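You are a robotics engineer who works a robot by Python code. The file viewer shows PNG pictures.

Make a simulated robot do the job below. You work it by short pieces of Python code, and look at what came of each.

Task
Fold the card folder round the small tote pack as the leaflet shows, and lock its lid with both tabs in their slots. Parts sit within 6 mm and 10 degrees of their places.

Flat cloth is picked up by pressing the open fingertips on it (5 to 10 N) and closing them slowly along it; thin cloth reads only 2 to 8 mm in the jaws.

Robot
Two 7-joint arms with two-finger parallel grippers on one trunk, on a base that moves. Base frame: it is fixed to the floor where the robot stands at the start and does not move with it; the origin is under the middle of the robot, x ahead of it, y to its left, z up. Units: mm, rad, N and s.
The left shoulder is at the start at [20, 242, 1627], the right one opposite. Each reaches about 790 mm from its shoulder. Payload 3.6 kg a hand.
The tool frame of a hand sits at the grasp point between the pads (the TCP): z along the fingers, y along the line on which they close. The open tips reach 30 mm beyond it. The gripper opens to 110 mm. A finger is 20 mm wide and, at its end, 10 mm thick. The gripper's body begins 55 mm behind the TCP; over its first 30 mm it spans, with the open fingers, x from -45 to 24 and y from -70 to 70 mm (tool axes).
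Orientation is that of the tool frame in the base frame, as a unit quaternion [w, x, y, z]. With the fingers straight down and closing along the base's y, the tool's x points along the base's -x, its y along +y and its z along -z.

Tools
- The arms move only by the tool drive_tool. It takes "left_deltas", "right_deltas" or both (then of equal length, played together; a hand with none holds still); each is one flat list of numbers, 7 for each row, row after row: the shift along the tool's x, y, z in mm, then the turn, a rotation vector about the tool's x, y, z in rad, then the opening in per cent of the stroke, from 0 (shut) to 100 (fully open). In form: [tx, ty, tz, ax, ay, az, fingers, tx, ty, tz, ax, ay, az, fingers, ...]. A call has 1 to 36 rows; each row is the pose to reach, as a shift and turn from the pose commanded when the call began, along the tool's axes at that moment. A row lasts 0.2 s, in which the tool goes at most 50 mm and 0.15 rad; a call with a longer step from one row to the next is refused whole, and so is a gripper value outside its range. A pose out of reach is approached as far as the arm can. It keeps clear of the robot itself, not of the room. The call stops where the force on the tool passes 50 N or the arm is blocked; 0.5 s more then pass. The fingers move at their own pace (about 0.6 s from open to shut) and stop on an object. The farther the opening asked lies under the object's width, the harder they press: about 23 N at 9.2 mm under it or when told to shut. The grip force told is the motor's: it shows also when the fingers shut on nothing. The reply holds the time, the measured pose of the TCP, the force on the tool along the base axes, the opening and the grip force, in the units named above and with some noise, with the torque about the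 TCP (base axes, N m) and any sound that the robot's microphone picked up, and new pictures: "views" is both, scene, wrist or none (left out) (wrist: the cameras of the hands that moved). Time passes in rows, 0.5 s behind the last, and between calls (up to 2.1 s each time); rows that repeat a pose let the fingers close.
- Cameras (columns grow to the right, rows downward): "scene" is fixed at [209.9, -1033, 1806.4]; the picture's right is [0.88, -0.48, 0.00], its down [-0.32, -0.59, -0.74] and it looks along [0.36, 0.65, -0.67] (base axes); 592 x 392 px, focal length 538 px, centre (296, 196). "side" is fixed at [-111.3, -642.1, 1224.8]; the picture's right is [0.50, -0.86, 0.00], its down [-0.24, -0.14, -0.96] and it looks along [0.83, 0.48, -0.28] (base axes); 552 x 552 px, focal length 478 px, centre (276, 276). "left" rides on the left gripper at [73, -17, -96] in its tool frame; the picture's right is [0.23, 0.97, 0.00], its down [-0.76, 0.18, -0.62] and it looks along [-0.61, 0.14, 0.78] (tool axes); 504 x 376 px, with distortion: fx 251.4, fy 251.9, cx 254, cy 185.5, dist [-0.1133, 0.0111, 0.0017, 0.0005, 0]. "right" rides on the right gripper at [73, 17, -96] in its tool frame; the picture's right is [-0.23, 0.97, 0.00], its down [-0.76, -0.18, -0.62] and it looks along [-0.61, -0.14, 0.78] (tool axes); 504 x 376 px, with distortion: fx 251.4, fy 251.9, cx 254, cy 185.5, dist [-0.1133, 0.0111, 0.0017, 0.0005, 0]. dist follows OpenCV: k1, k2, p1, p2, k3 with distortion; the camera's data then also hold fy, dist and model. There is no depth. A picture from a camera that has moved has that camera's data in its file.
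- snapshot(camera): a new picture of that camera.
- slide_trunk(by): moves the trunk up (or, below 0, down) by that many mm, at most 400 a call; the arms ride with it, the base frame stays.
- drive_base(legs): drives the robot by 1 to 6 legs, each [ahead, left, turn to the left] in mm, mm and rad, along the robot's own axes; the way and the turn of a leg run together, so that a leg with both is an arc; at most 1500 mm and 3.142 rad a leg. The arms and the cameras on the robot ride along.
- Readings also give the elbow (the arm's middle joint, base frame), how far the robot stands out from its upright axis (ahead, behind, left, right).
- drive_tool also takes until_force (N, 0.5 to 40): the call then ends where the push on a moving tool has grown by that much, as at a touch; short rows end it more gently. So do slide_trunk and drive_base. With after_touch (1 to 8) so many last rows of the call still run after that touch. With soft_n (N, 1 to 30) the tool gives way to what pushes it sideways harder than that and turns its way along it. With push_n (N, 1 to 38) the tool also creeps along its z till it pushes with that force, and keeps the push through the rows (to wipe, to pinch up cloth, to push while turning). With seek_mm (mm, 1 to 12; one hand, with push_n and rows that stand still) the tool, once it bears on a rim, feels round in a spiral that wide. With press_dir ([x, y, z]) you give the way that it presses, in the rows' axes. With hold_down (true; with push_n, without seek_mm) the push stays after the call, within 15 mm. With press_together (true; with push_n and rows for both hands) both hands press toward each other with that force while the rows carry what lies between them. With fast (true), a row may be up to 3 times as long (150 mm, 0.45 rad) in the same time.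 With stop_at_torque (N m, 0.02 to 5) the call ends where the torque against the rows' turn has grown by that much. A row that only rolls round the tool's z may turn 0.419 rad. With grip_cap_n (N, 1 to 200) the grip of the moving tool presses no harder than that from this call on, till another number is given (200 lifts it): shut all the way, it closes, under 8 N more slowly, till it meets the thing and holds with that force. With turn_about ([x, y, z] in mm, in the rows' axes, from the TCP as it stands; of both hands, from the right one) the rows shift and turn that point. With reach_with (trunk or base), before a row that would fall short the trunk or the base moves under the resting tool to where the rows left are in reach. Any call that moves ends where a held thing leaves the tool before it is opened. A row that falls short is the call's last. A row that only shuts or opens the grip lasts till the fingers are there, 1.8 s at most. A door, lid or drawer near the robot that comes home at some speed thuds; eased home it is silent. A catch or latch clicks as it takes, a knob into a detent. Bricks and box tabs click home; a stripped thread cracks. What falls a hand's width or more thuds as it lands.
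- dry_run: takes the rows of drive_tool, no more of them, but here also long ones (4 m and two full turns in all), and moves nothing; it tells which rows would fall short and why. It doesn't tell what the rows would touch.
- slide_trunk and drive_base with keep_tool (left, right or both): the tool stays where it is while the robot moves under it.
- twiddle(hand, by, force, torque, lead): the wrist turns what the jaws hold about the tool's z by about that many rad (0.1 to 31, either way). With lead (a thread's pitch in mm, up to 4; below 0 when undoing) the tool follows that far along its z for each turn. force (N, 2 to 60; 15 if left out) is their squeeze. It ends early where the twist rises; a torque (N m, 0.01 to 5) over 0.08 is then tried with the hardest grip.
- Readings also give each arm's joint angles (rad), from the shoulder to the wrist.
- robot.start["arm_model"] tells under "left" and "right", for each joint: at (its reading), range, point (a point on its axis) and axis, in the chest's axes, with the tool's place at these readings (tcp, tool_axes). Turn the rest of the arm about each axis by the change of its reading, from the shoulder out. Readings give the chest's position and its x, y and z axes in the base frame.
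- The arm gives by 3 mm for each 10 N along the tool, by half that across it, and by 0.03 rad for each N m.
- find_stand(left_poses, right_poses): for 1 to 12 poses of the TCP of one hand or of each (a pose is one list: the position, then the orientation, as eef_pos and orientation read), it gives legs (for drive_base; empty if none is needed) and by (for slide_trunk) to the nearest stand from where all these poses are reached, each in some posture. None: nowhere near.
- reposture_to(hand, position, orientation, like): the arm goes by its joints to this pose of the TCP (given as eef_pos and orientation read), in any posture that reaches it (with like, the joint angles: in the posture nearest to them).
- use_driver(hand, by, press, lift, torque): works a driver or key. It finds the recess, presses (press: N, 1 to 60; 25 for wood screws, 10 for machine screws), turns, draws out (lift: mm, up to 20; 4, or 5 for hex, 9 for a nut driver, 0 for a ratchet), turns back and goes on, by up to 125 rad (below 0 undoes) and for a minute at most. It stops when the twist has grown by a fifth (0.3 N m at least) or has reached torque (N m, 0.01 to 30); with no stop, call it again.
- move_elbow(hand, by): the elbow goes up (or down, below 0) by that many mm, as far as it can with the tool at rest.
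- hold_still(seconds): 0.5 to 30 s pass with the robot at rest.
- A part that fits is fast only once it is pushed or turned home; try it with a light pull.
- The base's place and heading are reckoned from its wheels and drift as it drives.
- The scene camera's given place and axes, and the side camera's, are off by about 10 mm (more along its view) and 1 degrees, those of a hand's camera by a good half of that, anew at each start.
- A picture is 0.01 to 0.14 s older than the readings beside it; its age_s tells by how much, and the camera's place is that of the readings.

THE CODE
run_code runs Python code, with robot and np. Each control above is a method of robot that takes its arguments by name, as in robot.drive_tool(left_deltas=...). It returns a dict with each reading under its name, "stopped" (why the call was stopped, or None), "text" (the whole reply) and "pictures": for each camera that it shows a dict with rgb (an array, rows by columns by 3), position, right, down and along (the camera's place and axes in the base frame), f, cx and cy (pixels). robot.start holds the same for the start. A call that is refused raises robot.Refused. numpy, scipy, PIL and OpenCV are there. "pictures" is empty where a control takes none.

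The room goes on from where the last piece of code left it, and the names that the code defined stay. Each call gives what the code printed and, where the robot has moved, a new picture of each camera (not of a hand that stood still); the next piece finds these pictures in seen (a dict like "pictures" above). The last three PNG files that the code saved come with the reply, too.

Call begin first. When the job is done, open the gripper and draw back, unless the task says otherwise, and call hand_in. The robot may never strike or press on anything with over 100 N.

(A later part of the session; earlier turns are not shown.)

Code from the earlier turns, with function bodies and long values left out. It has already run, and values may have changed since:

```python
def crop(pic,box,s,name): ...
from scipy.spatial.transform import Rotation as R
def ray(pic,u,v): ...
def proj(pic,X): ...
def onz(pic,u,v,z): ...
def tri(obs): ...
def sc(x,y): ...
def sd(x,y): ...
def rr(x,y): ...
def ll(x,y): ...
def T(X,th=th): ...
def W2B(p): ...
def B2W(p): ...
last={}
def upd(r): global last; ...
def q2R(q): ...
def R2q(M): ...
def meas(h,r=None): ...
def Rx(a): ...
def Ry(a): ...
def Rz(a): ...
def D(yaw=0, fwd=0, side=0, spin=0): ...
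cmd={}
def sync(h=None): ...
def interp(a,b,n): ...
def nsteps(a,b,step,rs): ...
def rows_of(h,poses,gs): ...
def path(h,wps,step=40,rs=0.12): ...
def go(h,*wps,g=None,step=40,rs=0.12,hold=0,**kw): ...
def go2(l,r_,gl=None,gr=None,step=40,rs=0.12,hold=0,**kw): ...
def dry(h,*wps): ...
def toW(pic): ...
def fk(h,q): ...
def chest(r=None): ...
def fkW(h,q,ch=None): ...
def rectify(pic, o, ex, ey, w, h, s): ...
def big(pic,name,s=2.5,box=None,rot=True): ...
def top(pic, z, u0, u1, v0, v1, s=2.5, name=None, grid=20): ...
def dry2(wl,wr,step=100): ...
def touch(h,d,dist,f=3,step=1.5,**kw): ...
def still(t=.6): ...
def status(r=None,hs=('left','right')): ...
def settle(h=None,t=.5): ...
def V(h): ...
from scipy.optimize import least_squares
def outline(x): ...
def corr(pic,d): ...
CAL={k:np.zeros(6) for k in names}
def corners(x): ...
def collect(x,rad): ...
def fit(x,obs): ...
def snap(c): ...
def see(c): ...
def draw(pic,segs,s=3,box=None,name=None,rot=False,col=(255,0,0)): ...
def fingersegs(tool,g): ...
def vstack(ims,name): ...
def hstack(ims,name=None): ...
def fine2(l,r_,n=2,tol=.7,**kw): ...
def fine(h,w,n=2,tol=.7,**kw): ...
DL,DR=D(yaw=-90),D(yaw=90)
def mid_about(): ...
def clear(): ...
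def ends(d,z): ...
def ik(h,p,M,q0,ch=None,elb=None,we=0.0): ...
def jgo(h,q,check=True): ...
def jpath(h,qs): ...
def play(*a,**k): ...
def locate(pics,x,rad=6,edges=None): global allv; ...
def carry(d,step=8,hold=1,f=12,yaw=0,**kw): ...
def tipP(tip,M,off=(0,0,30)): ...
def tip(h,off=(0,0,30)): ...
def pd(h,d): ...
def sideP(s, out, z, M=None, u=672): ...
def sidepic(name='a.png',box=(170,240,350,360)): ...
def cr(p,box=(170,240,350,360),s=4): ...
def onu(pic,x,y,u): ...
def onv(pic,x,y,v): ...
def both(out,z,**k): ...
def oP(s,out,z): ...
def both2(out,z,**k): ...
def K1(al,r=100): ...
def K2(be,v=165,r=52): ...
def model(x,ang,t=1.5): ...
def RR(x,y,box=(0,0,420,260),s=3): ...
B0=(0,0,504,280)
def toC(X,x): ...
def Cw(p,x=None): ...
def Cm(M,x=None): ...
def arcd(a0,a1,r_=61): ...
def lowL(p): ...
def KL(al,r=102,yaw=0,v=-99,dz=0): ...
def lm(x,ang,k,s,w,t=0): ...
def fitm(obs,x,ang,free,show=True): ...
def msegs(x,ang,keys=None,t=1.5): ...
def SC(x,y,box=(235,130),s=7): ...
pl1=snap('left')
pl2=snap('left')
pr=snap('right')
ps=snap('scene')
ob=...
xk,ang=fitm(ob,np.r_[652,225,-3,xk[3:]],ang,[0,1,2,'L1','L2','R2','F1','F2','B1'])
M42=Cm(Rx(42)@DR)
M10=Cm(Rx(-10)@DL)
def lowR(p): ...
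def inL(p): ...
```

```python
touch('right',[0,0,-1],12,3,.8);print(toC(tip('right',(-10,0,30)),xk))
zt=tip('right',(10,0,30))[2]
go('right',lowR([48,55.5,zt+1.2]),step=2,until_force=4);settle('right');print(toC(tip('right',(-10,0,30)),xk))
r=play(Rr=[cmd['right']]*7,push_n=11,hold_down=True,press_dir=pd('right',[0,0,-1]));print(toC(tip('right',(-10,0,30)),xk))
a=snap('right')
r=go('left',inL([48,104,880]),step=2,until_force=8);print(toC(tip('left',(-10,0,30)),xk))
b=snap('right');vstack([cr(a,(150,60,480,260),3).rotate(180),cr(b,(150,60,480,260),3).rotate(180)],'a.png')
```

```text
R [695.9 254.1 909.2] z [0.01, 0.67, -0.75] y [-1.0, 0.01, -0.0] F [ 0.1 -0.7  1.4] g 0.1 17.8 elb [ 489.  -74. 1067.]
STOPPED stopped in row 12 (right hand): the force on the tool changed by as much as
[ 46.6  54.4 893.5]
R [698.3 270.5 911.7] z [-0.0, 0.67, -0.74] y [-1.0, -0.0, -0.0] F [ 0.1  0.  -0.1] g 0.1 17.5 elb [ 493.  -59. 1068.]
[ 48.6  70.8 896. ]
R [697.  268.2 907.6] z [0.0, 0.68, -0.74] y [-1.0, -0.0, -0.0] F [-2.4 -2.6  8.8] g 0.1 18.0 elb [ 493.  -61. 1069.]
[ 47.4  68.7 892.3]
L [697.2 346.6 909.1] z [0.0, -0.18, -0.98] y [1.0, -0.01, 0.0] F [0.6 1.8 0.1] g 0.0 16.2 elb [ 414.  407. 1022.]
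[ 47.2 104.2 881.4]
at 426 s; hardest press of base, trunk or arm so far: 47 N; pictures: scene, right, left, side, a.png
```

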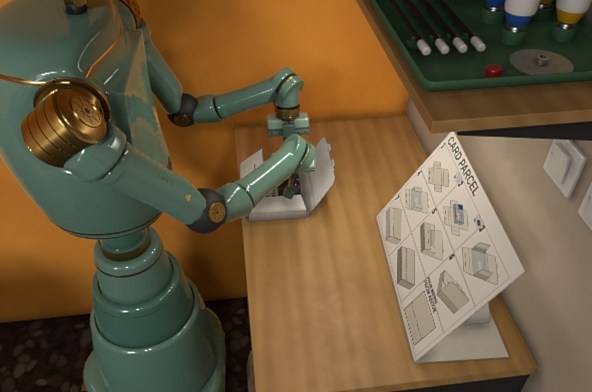

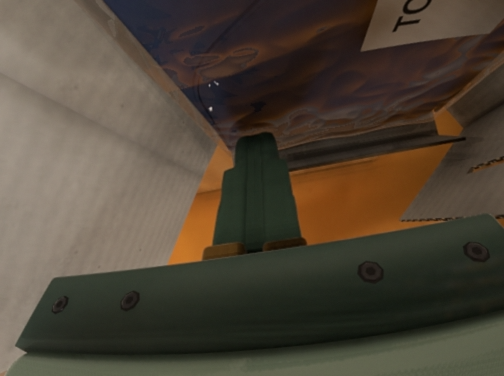

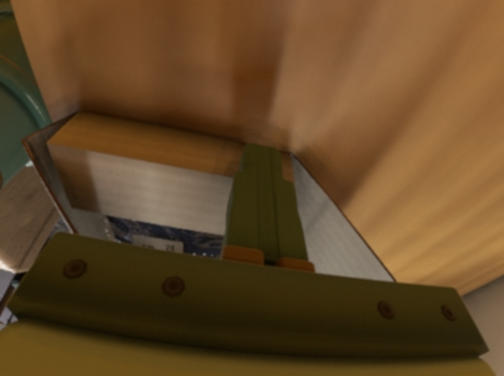

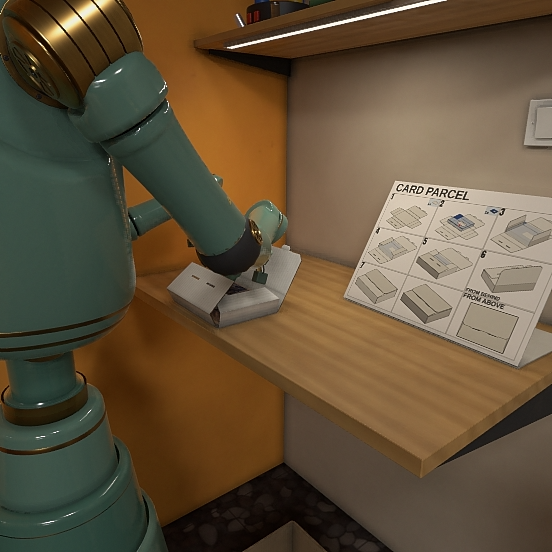

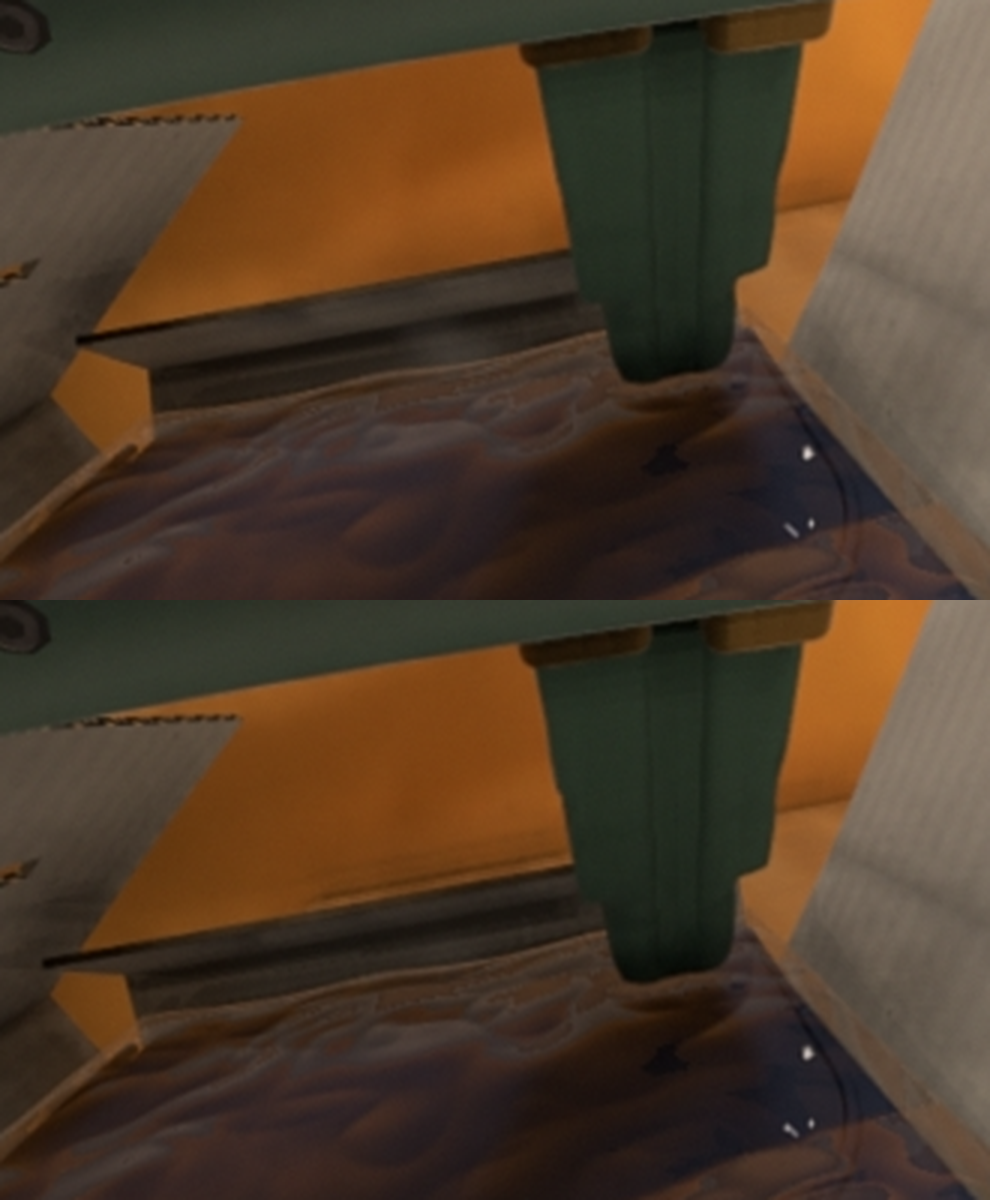

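```python
def onCu(pic,x,y,uc):
    o,d=ray(pic,x,y);o=toC(o,xk);d=Rz(-xk[2])@d;return o+d*(uc-o[0])/d[0]
def Q(x,y,box=(150,60,480,260)): return RR(x,y,box)
print('before: tip',onCu(a,*Q(77,340),-62.3),'crease',onCu(a,*Q(150,370),-72.5));print('now: tip',onCu(b,*Q(43,363),-62.3),'crease',onCu(b,*Q(127,375),-72.5))
settle('left')
r=go('left',inL([48,93,880]),step=1,until_force=7);still();print(toC(tip('left',(-10,0,30)),xk))
c=snap('right');cr(c,(150,60,504,260),3).rotate(180).save('a.png')
```

```text
before: tip [-62.3  74.5 902.2] crease [-72.5 112.7 884.5]
now: tip [-62.3  63.5 901.2] crease [-72.5 103.4 886.6]
L [696.9 338.7 908.2] z [0.01, -0.16, -0.99] y [1.0, -0.0, 0.01] F [0.1 2.4 0.6] g 0.0 15.5 elb [ 415.  397. 1021.]
STOPPED stopped in row 12 (left hand): the force on the tool changed by as much as 
L [696.5 338.2 907.6] z [-0.01, -0.17, -0.99] y [1.0, -0.01, -0.0] F [-0.3  3.2  1. ] g 0.0 16.1 elb [ 419.  398. 1022.]
R [697.  268.2 907.5] z [0.0, 0.68, -0.74] y [-1.0, -0.0, -0.0] F [-1.9 -2.5 10.6] g 0.1 17.6 elb [ 493.  -61. 1069.]
[ 46.4  96.2 879.7]
at 430 s; hardest press of base, trunk or arm so far: 47 N; pictures: scene, left, side, a.png
```

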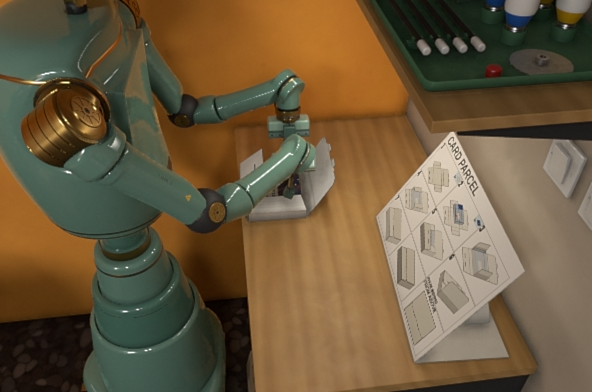

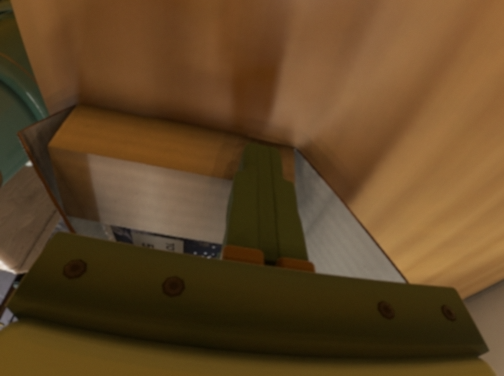

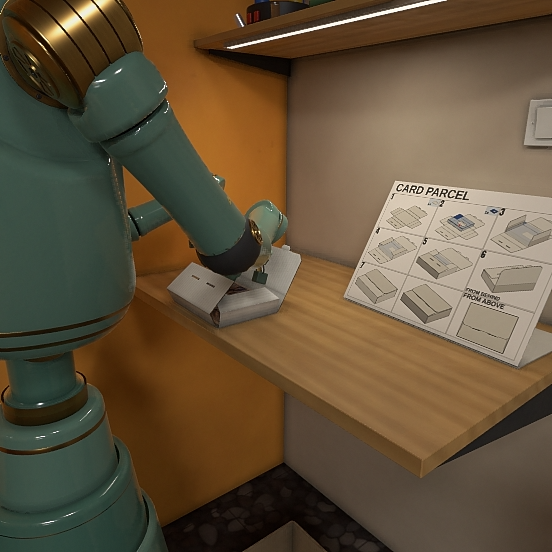

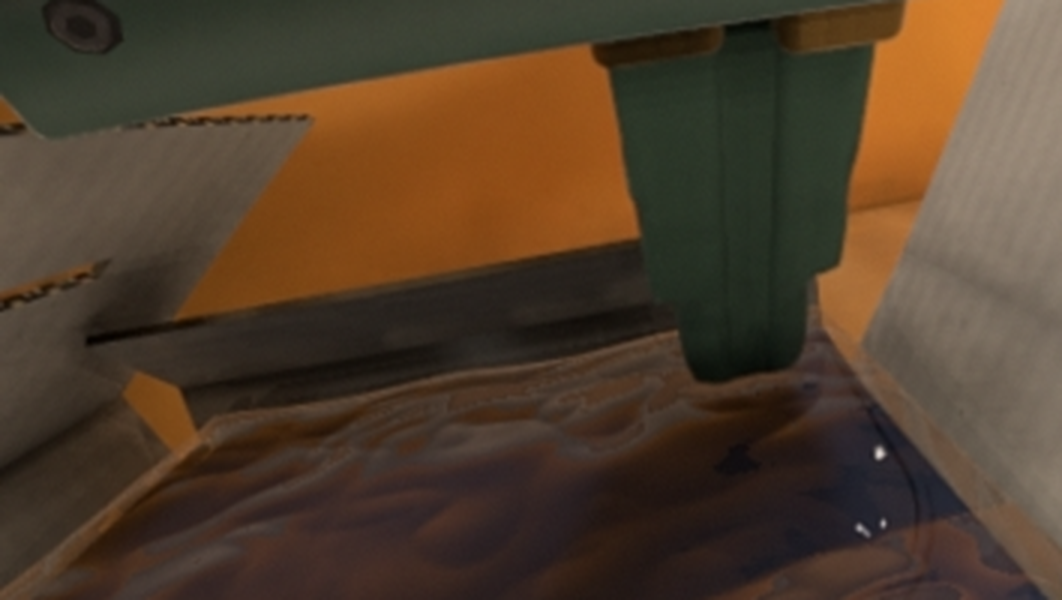

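```python
bx=(150,60,504,260)
print('held: tip',onCu(c,*Q(87,341,bx),-62.3),'crease',onCu(c,*Q(181,388,bx),-72.5))
upd(robot.hold_still(seconds=1.5));sync()
go('left',inL([48,122,880]),step=4,quiet=True)
go('right',cmd['right'][0]+[0,-2,4],lowR([48,35,890]),step=4,quiet=True);settle()
c=snap('right');draw(c,msegs(xk,dict(ang,L1=76,L2=77),['L1','L2']),3,bx,'a.png',rot=True)
```

```text
held: tip [-62.3  58.4 906.8] crease [-72.5  95.5 886.3]
at 436 s; hardest press of base, trunk or arm so far: 47 N; pictures: scene, right, left, side, a.png
```

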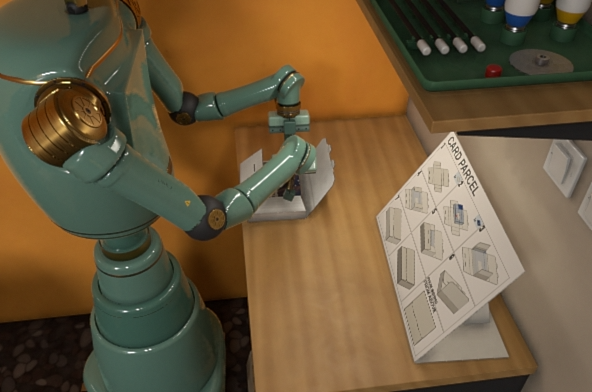

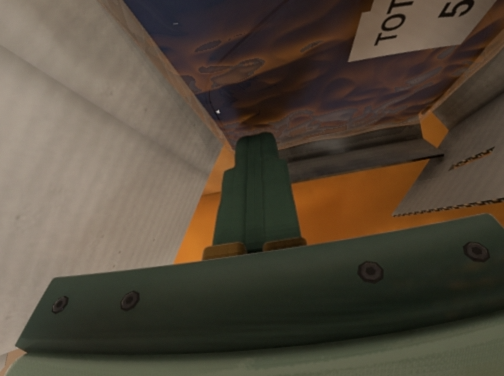

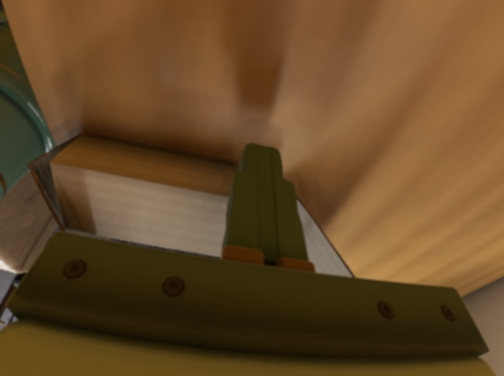

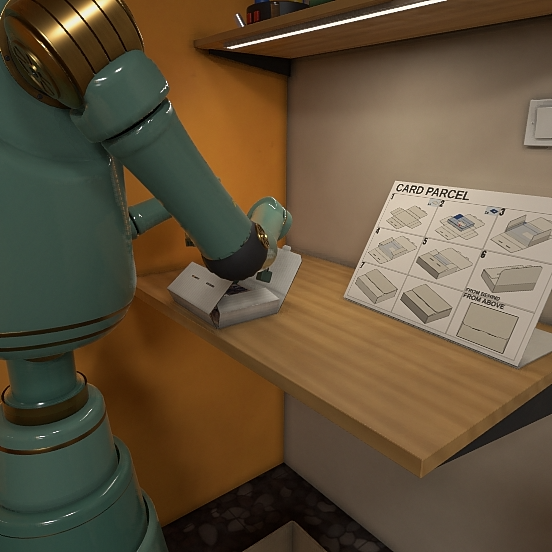

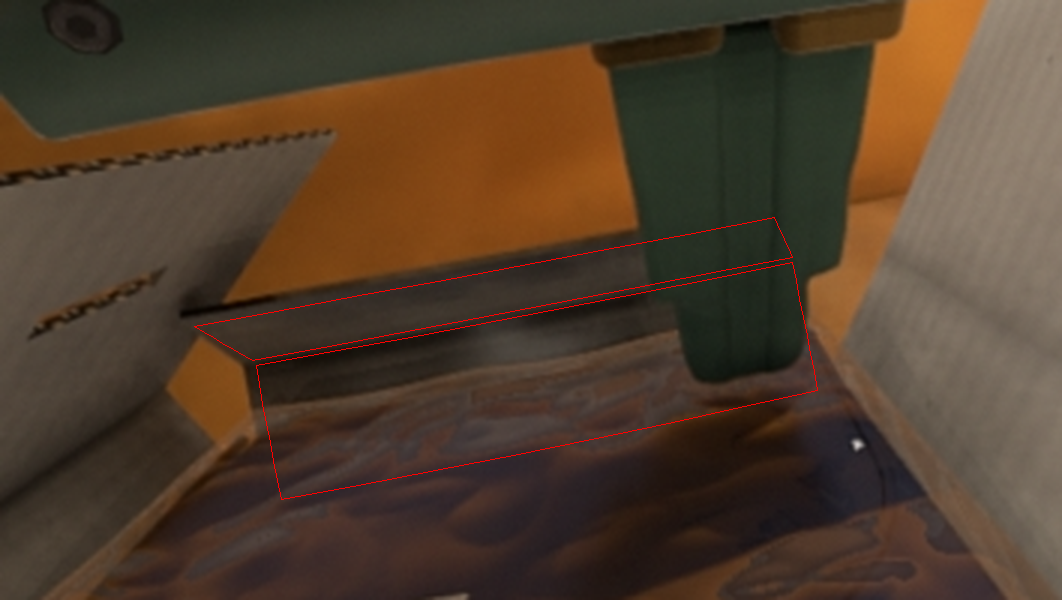

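```python
go('right',lowR([48,10,905]),lowR([48,-20,928]),lowR([48,-150,935]),lowR([60,-250,935]),step=15);clear()
go('left',inL([25,126,876]),step=8,quiet=True);go('left',inL([3,124,872]),g=55,step=5,hold=2);clear()
go('left',inL([3,100,872]),inL([3,55,872]),step=5,until_force=8);clear()
r=upd(robot.drive_base(legs=[[0,-50,0]],until_force=8));sync();status();clear()
```

```text
R [708.1 -36.9 963.9] z [0.0, 0.67, -0.74] y [-1.0, 0.01, 0.01] F [ 0.7 -0.6  0.5] g 0.1 18.0 elb [ 440. -283. 1095.]
left elbow rel [ 141.  273. -292.] dist 307 | right elbow rel [ 163. -420. -216.] dist 451 | base [254. 140.] wall gap 78
L [651.8 368.8 900.4] z [-0.0, -0.18, -0.98] y [1.0, -0.01, -0.0] F [ 0.4 -0.4  0.6] g 61.0 0.1 elb [ 374.  418. 1012.]
left elbow rel [  97.  281. -300.] dist 298 | right elbow rel [ 163. -420. -216.] dist 451 | base [254. 140.] wall gap 73
L [650.6 300.1 900. ] z [-0.0, -0.18, -0.98] y [1.0, -0.01, -0.0] F [ 0.3 -0.4 -0.6] g 61.0 0.1 elb [ 376.  379. 1007.]
left elbow rel [  99.  242. -305.] dist 261 | right elbow rel [ 165. -420. -215.] dist 451 | base [254. 140.] wall gap 127
L [649.  248.8 899.5] z [-0.0, -0.18, -0.98] y [1.0, -0.0, -0.0] F [-0.4 -0.4  0.3] g 61.0 0.0 elb [ 377.  332. 1007.]
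R [705.9 -88.3 964.2] z [0.0, 0.67, -0.74] y [-1.0, 0.01, 0.01] F [-0.8 -1.   0.4] g 0.1 17.8 elb [ 441. -330. 1099.]
left elbow rel [ 101.  246. -305.] dist 266 | right elbow rel [ 166. -417. -214.] dist 449 | base [254.  91.] wall gap 179
at 449 s; hardest press of base, trunk or arm so far: 47 N; pictures: scene, right, left, side
```

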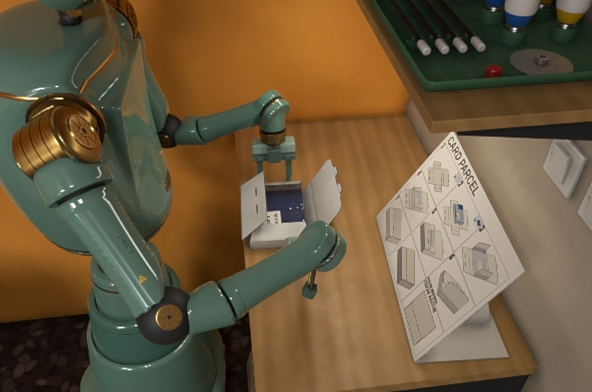

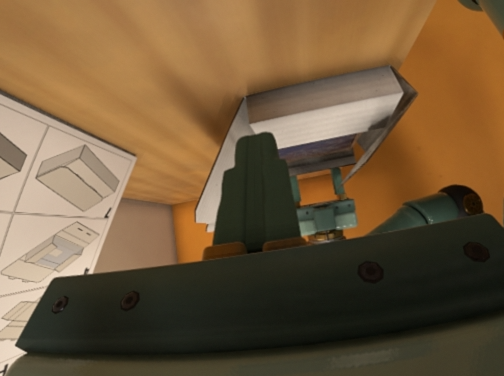

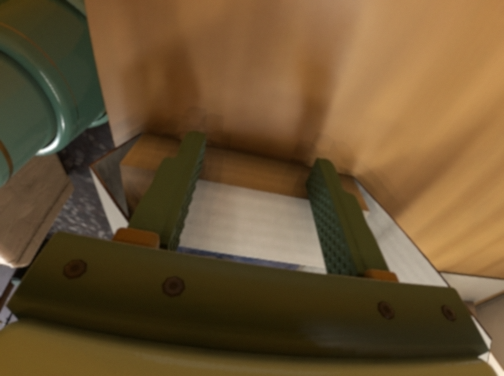

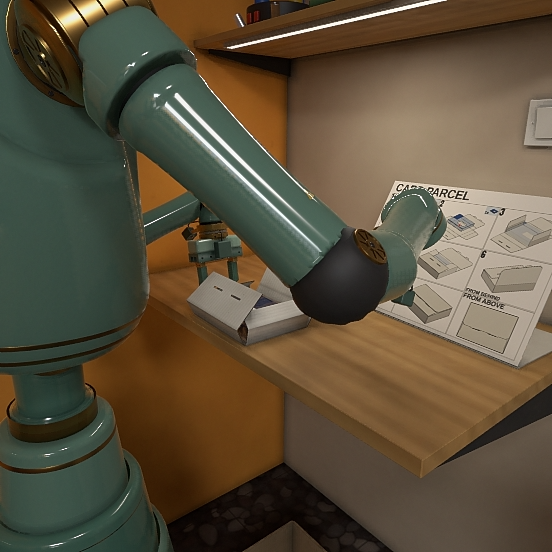

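```python
go('left',cmd['left'][0]+[0,30,5],step=6,quiet=True)
go('right',tipP([745,-70,940],Rx(55)@DR),g=100,step=15,hold=2);settle()
pr=snap('right');pl=snap('left');ps=snap('scene')
big(pr,'a.png',3,B0,rot=True);big(pl,'b.png',3,B0,rot=True)
```

```text
R [746.5 -92.  957.1] z [0.0, 0.82, -0.57] y [-1.0, 0.0, 0.0] F [-0.5 -0.1 -0.4] g 109.9 0.0 elb [ 461. -301. 1090.]
at 452 s; hardest press of base, trunk or arm so far: 47 N; pictures: scene, right, left, side, a.png, b.png
```

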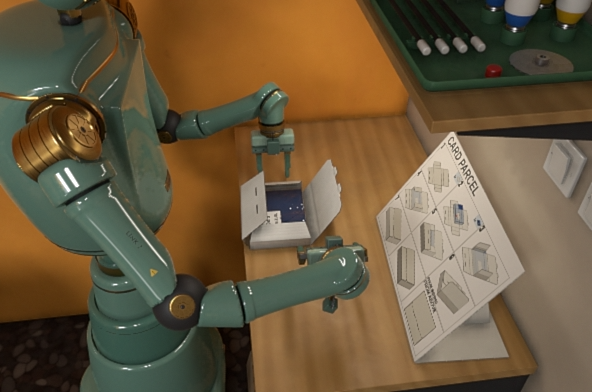

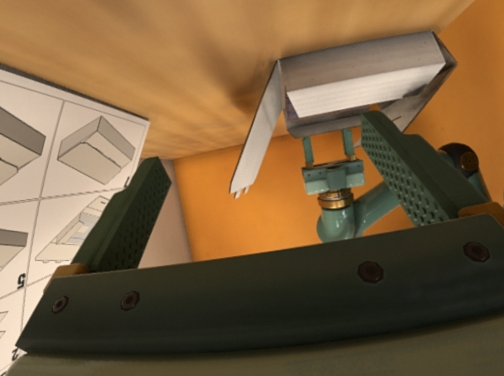

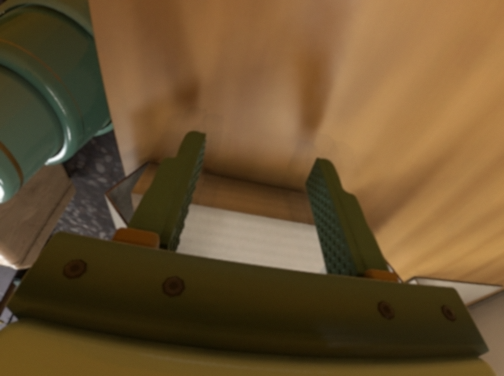

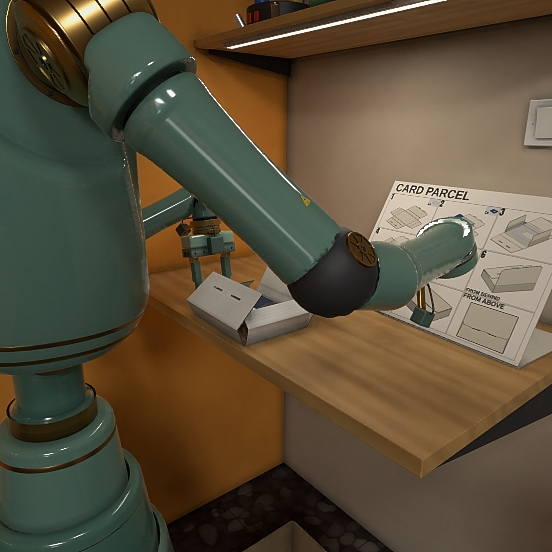

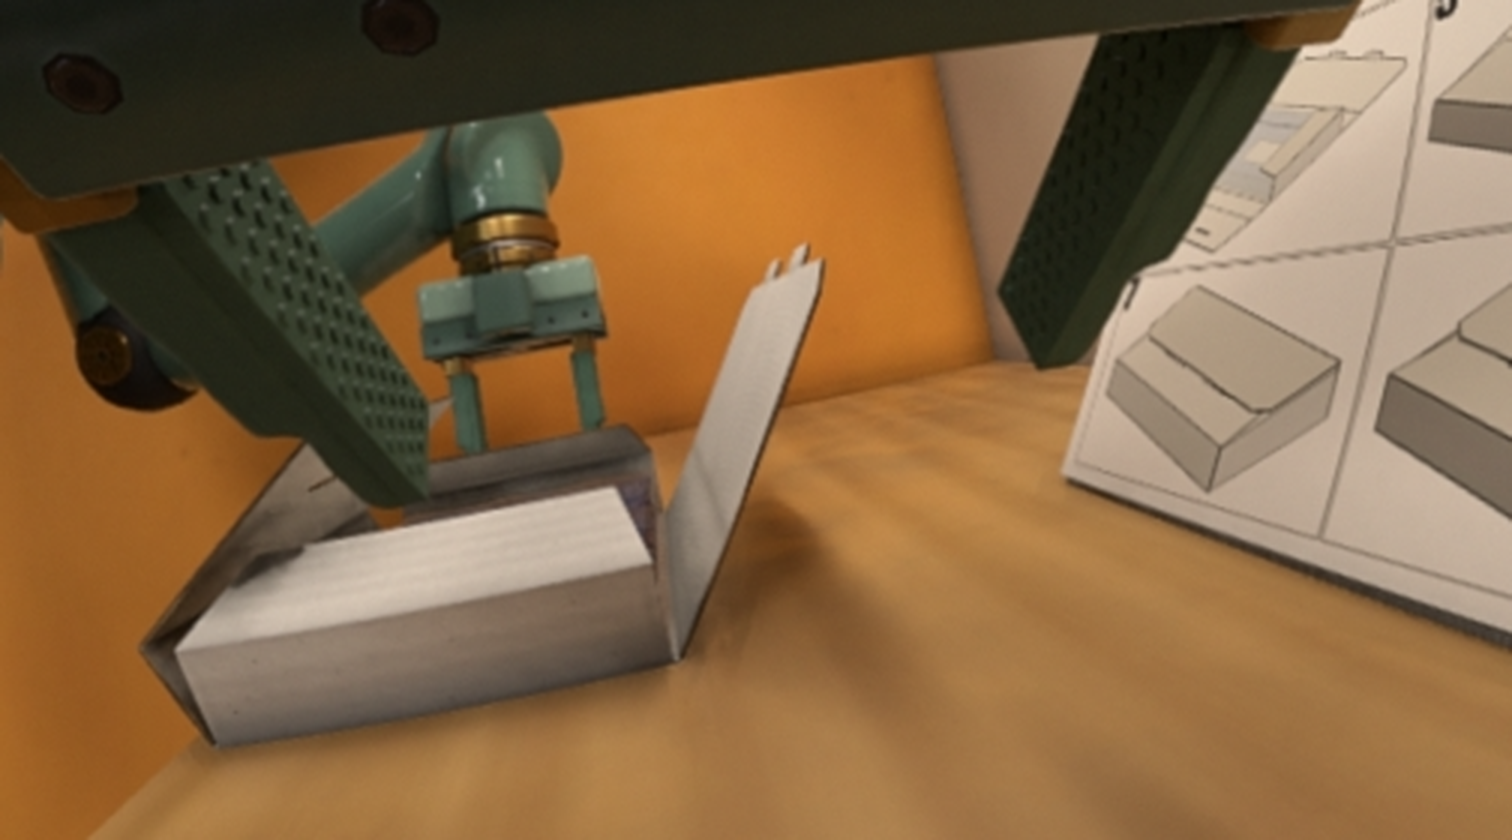

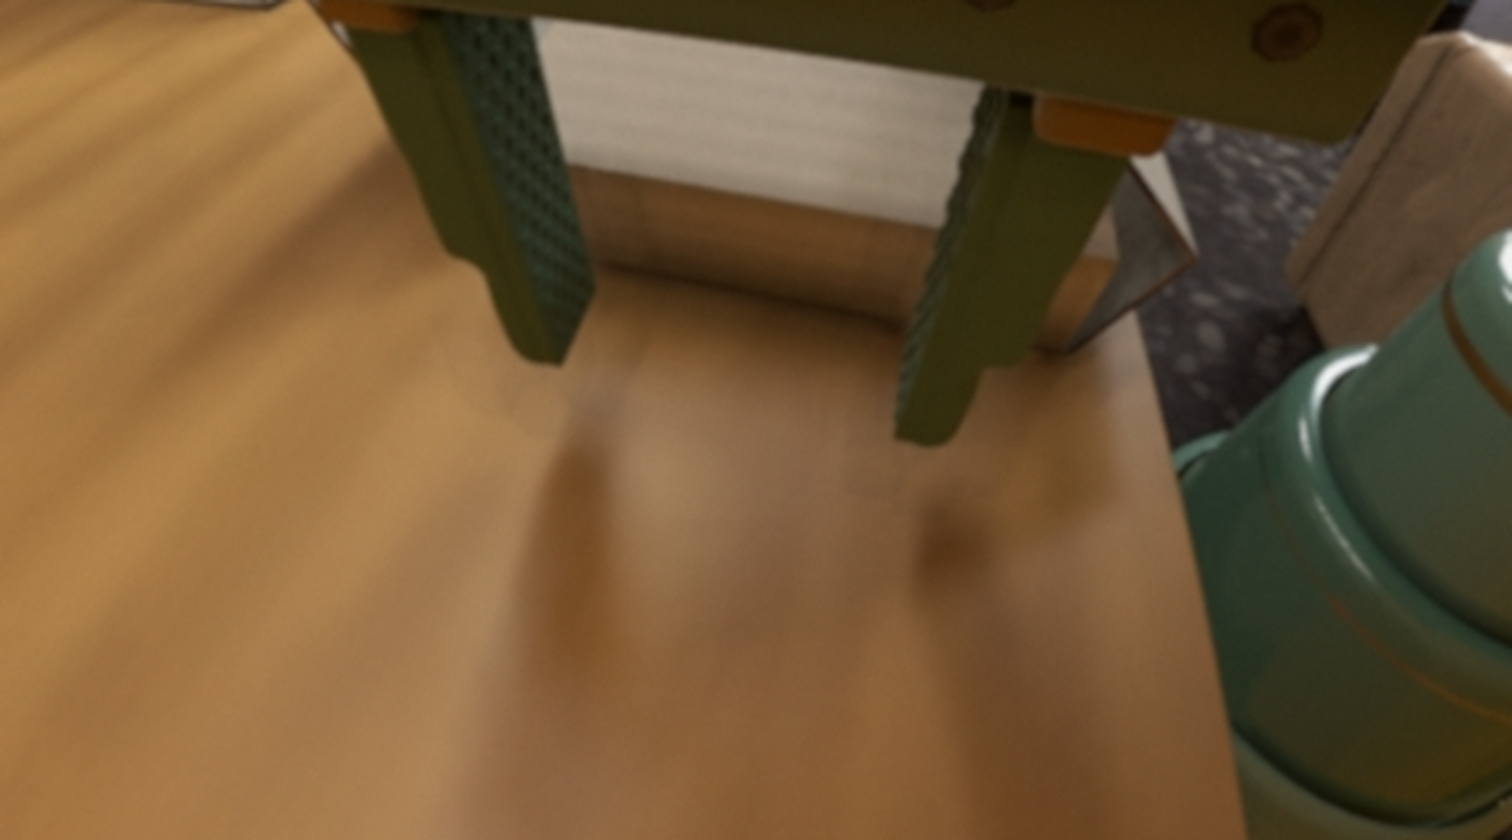

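```python
ob=[(pr,*RR(215,746,B0),'R1',0,-72.5,1.5),(pr,*RR(677,660,B0),'R1',0,72.5,1.5),(pr,*RR(177,652,B0),'R1',35.6,-72.5,1.5),(pr,*RR(651,563,B0),'R1',35.6,72.5,1.5),(pr,*RR(615,488,B0),'R2',42,62.3,1.5),
(pr,*RR(139,648,B0),'F1',38.5,-99,1.5),(pr,*RR(452,398,B0),'F2',81.5,91.7,0),(pr,*RR(627,425,B0),'L2',42,62.3,1.5),(pr,*RR(821,259,B0),'B2',96,-86.6,0),(pr,*RR(753,289,B0),'B2',96,86.6,-1.5),(pr,*RR(807,243,B0),'TR',11,-45,0),
(pl,*RR(1118,262,B0),'L1',35.6,-72.5,1.5),(pl,*RR(1066,353,B0),'L1',0,-72.5,1.5),(pl,*RR(1198,257,B0),'F1',38.5,99,1.5)]
xk,ang=fitm(ob,np.r_[649,130,0,xk[3:]],dict(ang,L1=79,L2=69,B1=58),[0,1,2,'R1','R2','L1','L2','F1','F2','B1'])
vstack([draw(pr,msegs(xk,ang),3,(150,0,504,230),rot=True),draw(ps,msegs(xk,ang),6,(225,145,380,260))],'a.png')
def lidframe():
    Q_,n,o,d=model(xk,ang,0)['B2'];return o+d*96,d,n,Rz(xk[2])@np.array([0,1.,0])
def pinch(s,dd,w,roll=0,psi=8,dn=0):
    # s=-1 right hand, +1 left. low tip corner dd above the tab crease, at |w| from the middle; roll about the crease
    H,d,n,wv=lidframe();p=np.radians(psi);e=-s*wv
    z=np.cos(p)*e-np.sin(p)*d;x=-(np.cos(p)*d+np.sin(p)*e);M=np.stack([x,np.cross(z,x),z],1)
    Rm=R.from_rotvec(-wv*np.radians(roll)).as_matrix()
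    return tipP(H+Rm@(d*dd+n*dn)+s*w*wv,Rm@M,(10,0,30))
print(lidframe())
dry('right',pinch(-1,25,130),pinch(-1,20,22),pinch(-1,5.5,22),*[pinch(-1,5.5,22,a) for a in(30,60,90,115)])
dry('left',tipP(Cw([80,150,950]),Cm(Rx(-40)@DL)),pinch(1,25,100),pinch(1,20,22),pinch(1,5.5,22),*[pinch(1,5.5,22,a) for a in(30,60,90,115)])
```

```text
[648.4 127.9  -1.1] {'R1': 82.3, 'R2': 76.1, 'L1': 81.4, 'L2': 68.1, 'F1': 67.6, 'F2': 69.8, 'B1': 58.7, 'B2': 0.0, 'T': 0.0} res [-0. -3.  1. -3. -1. -0. -0. -0. -0.  0. -0. -1. -1.  2. -1.  0. -0.  0. -0.  1. -0.  0. -1.  0.  0. -1. -0. -0.]
(array([793.1, 125.1, 967.8]), array([ 0.5, -0. ,  0.9]), array([ 0.9, -0. , -0.5]), array([0., 1., 0.]))
every row is in reach
left hand would fall short: row 5, 6 (row 5: the arm is stretched; short by 13.0 mm and 0.122 rad; another posture of the arm reaches the last pose; with reach_with the robot looks for a place from which the rows are in reach)
at 452 s; hardest press of base, trunk or arm so far: 47 N; pictures: scene, side, a.png
```

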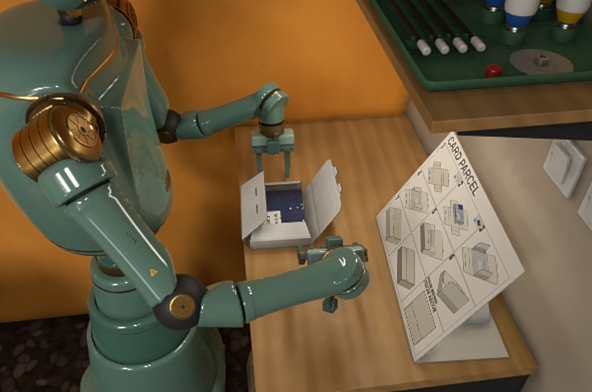

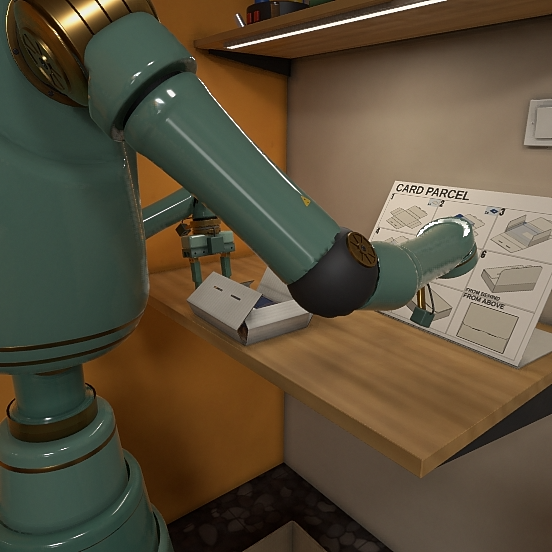

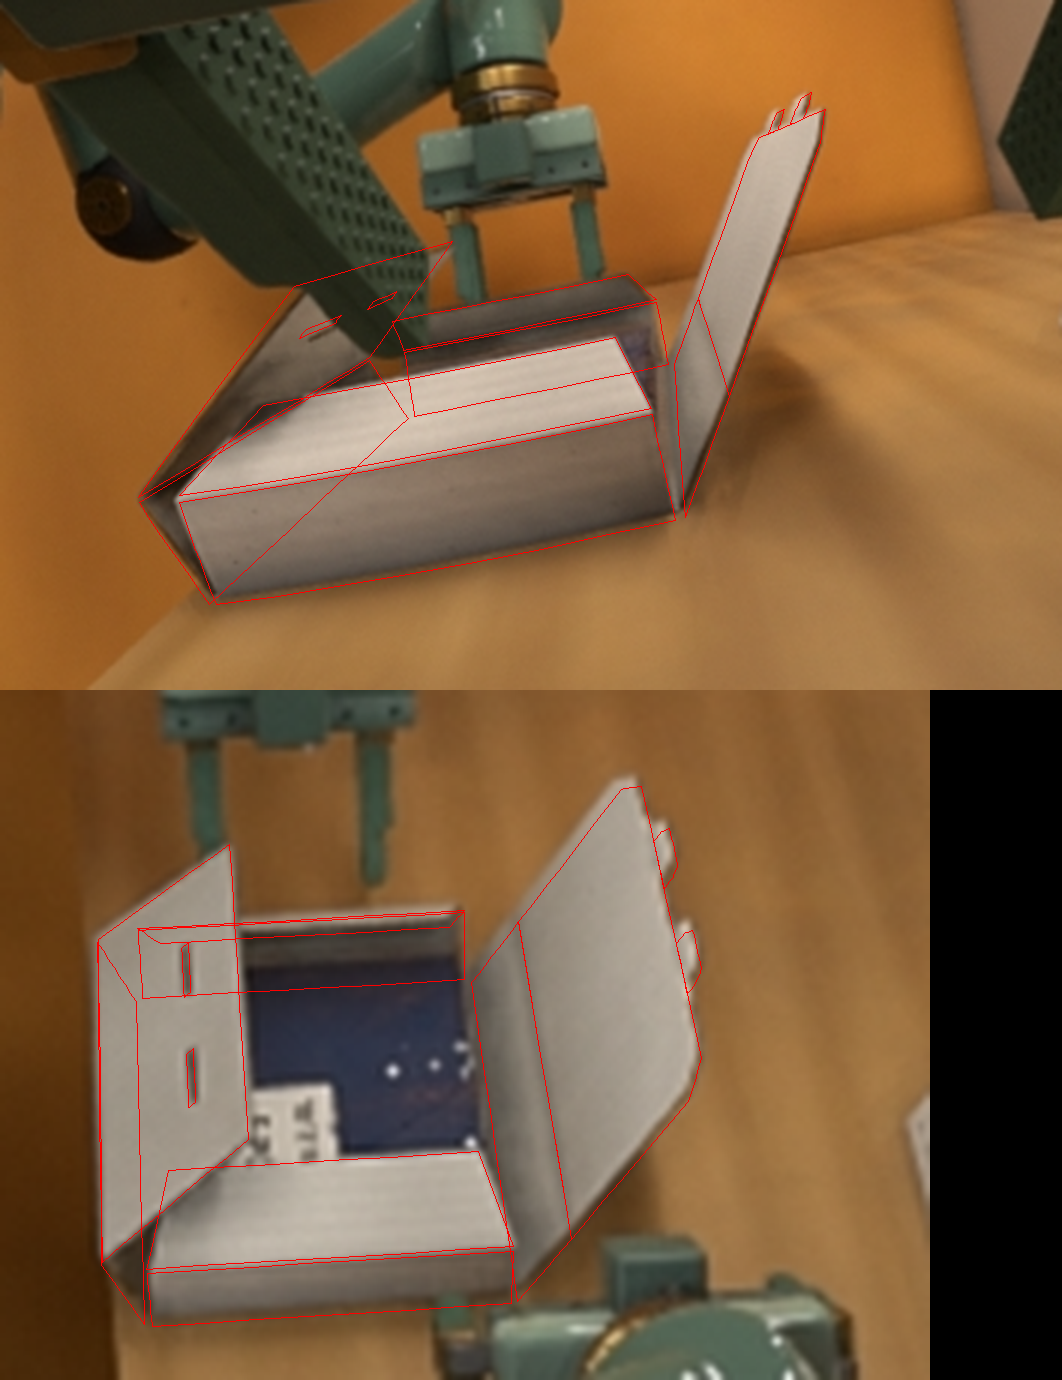

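```python
xk[1]=129
go('right',pinch(-1,25,150),g=16,step=15);go('right',pinch(-1,20,60),step=12,quiet=True)
fine('right',pinch(-1,18,24),step=8);clear()
pr=snap('right');draw(pr,msegs(xk,ang,['B2','TL','TR'],0)+fingersegs(meas('right'),last['right_grip_width']),6,(160,40,360,220),'a.png',rot=True)
big(pr,'b.png',6,(160,40,360,220),rot=True)
```

```text
R [ 808.2  -53.1 1000.3] z [-0.06, 0.99, -0.12] y [-0.86, 0.01, 0.52] F [-0.4 -0.7 -0.4] g 17.1 0.1 elb [ 566. -198. 1163.]
R [808.3  72.4 995.1] z [-0.05, 0.99, -0.12] y [-0.85, 0.02, 0.52] F [ 0.3 -0.3 -0.3] g 17.1 0.0 elb [ 553. -143. 1136.]
left elbow rel [  98.  267. -306.] dist 284 | right elbow rel [ 276. -229. -176.] dist 359 | base [254.  91.] wall gap 161
at 460 s; hardest press of base, trunk or arm so far: 47 N; pictures: scene, right, side, a.png, b.png
```

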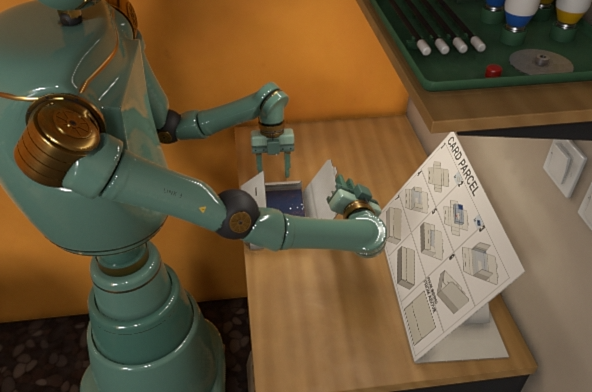

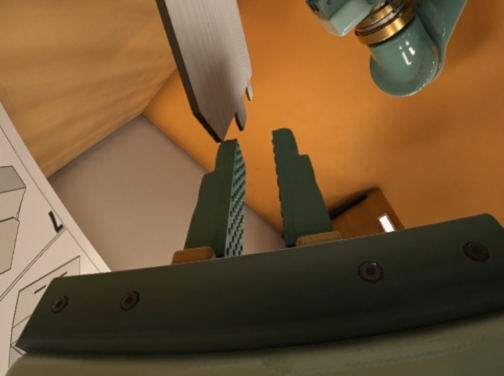

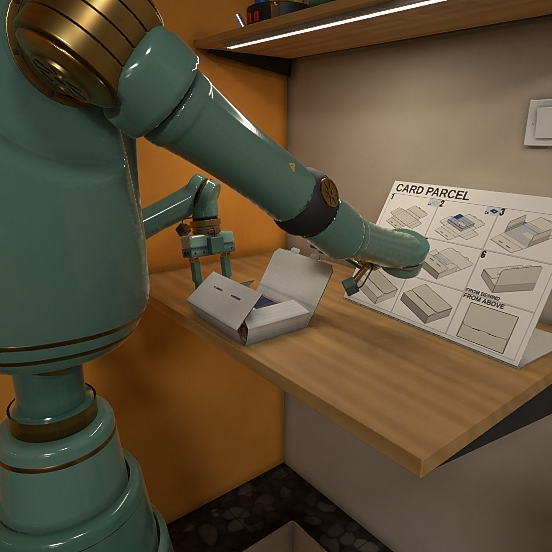

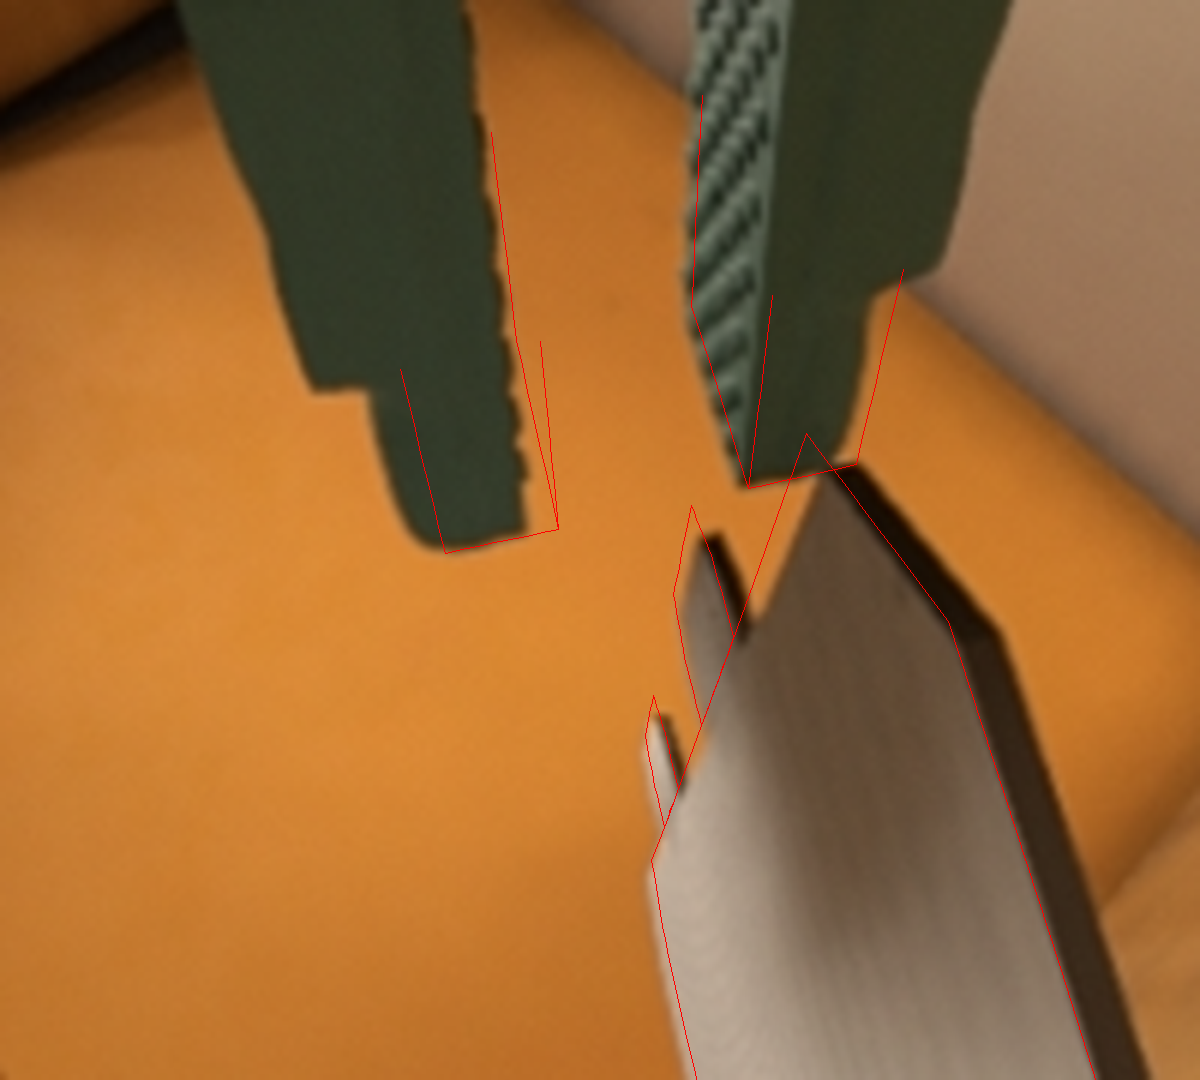

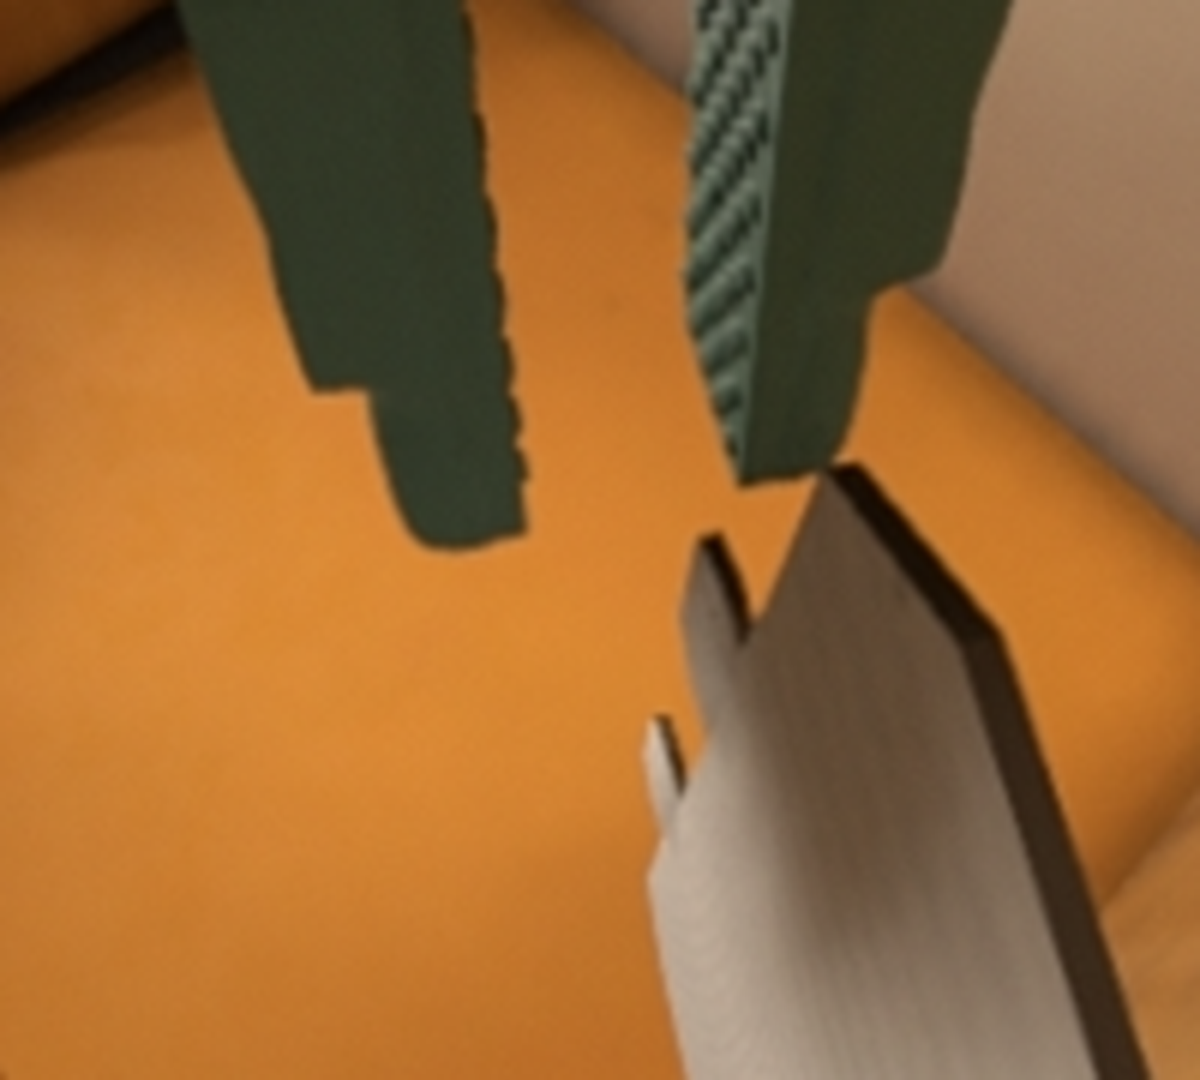

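```python
def snap(c):
    r=robot.snapshot(camera=c);p=corr(toW(r['pictures'][c]),CAL[c]);p['h']=c
    if c+'_eef_pos' in r: p['tool']=meas(c,r)
    return p
for i in range(3):
    q=snap('right');t=q.get('tool') or meas('right');print('tool' in q,proj(q,[t[0]+t[1]@[10,0,30]])[0])
bx=(160,40,360,220);Z=lambda x,y:RR(x,y,bx,6)
print('real centre',Z(633.5,509))
obs=[(Z(841,466),('B2',96,-86.6,0)),(Z(981,638),('B2',83.6,-99,0)),(Z(712,537),('TR',11,-45,0)),(Z(747,640),('TR',0,-48.5,-.5)),(Z(660,716),('TL',11,21,0)),(Z(648,877),('B2',96,86.6,-1.2))]
H,d_,n_,w_=lidframe()
s=least_squares(lambda z:np.concatenate([proj(pr,lm(xk,ang,*l)+z[0]*d_+z[1]*n_+z[2]*w_)[0]-uv for uv,l in obs]),[0,0,0]);print(s.x,s.fun)
```

```text
False [250.4 134.7]
False [250.4 134.7]
False [250.4 134.7]
real centre (253.91666666666669, 134.66666666666669)
[-0.7  1.6  2.7] [ 0.8  0.8  0.2 -1.8 -0.   2.6 -0.2 -2.2 -1.3  2.  -1.2  1.7]
at 460 s; hardest press of base, trunk or arm so far: 47 N; pictures: none, as the robot has not moved
```

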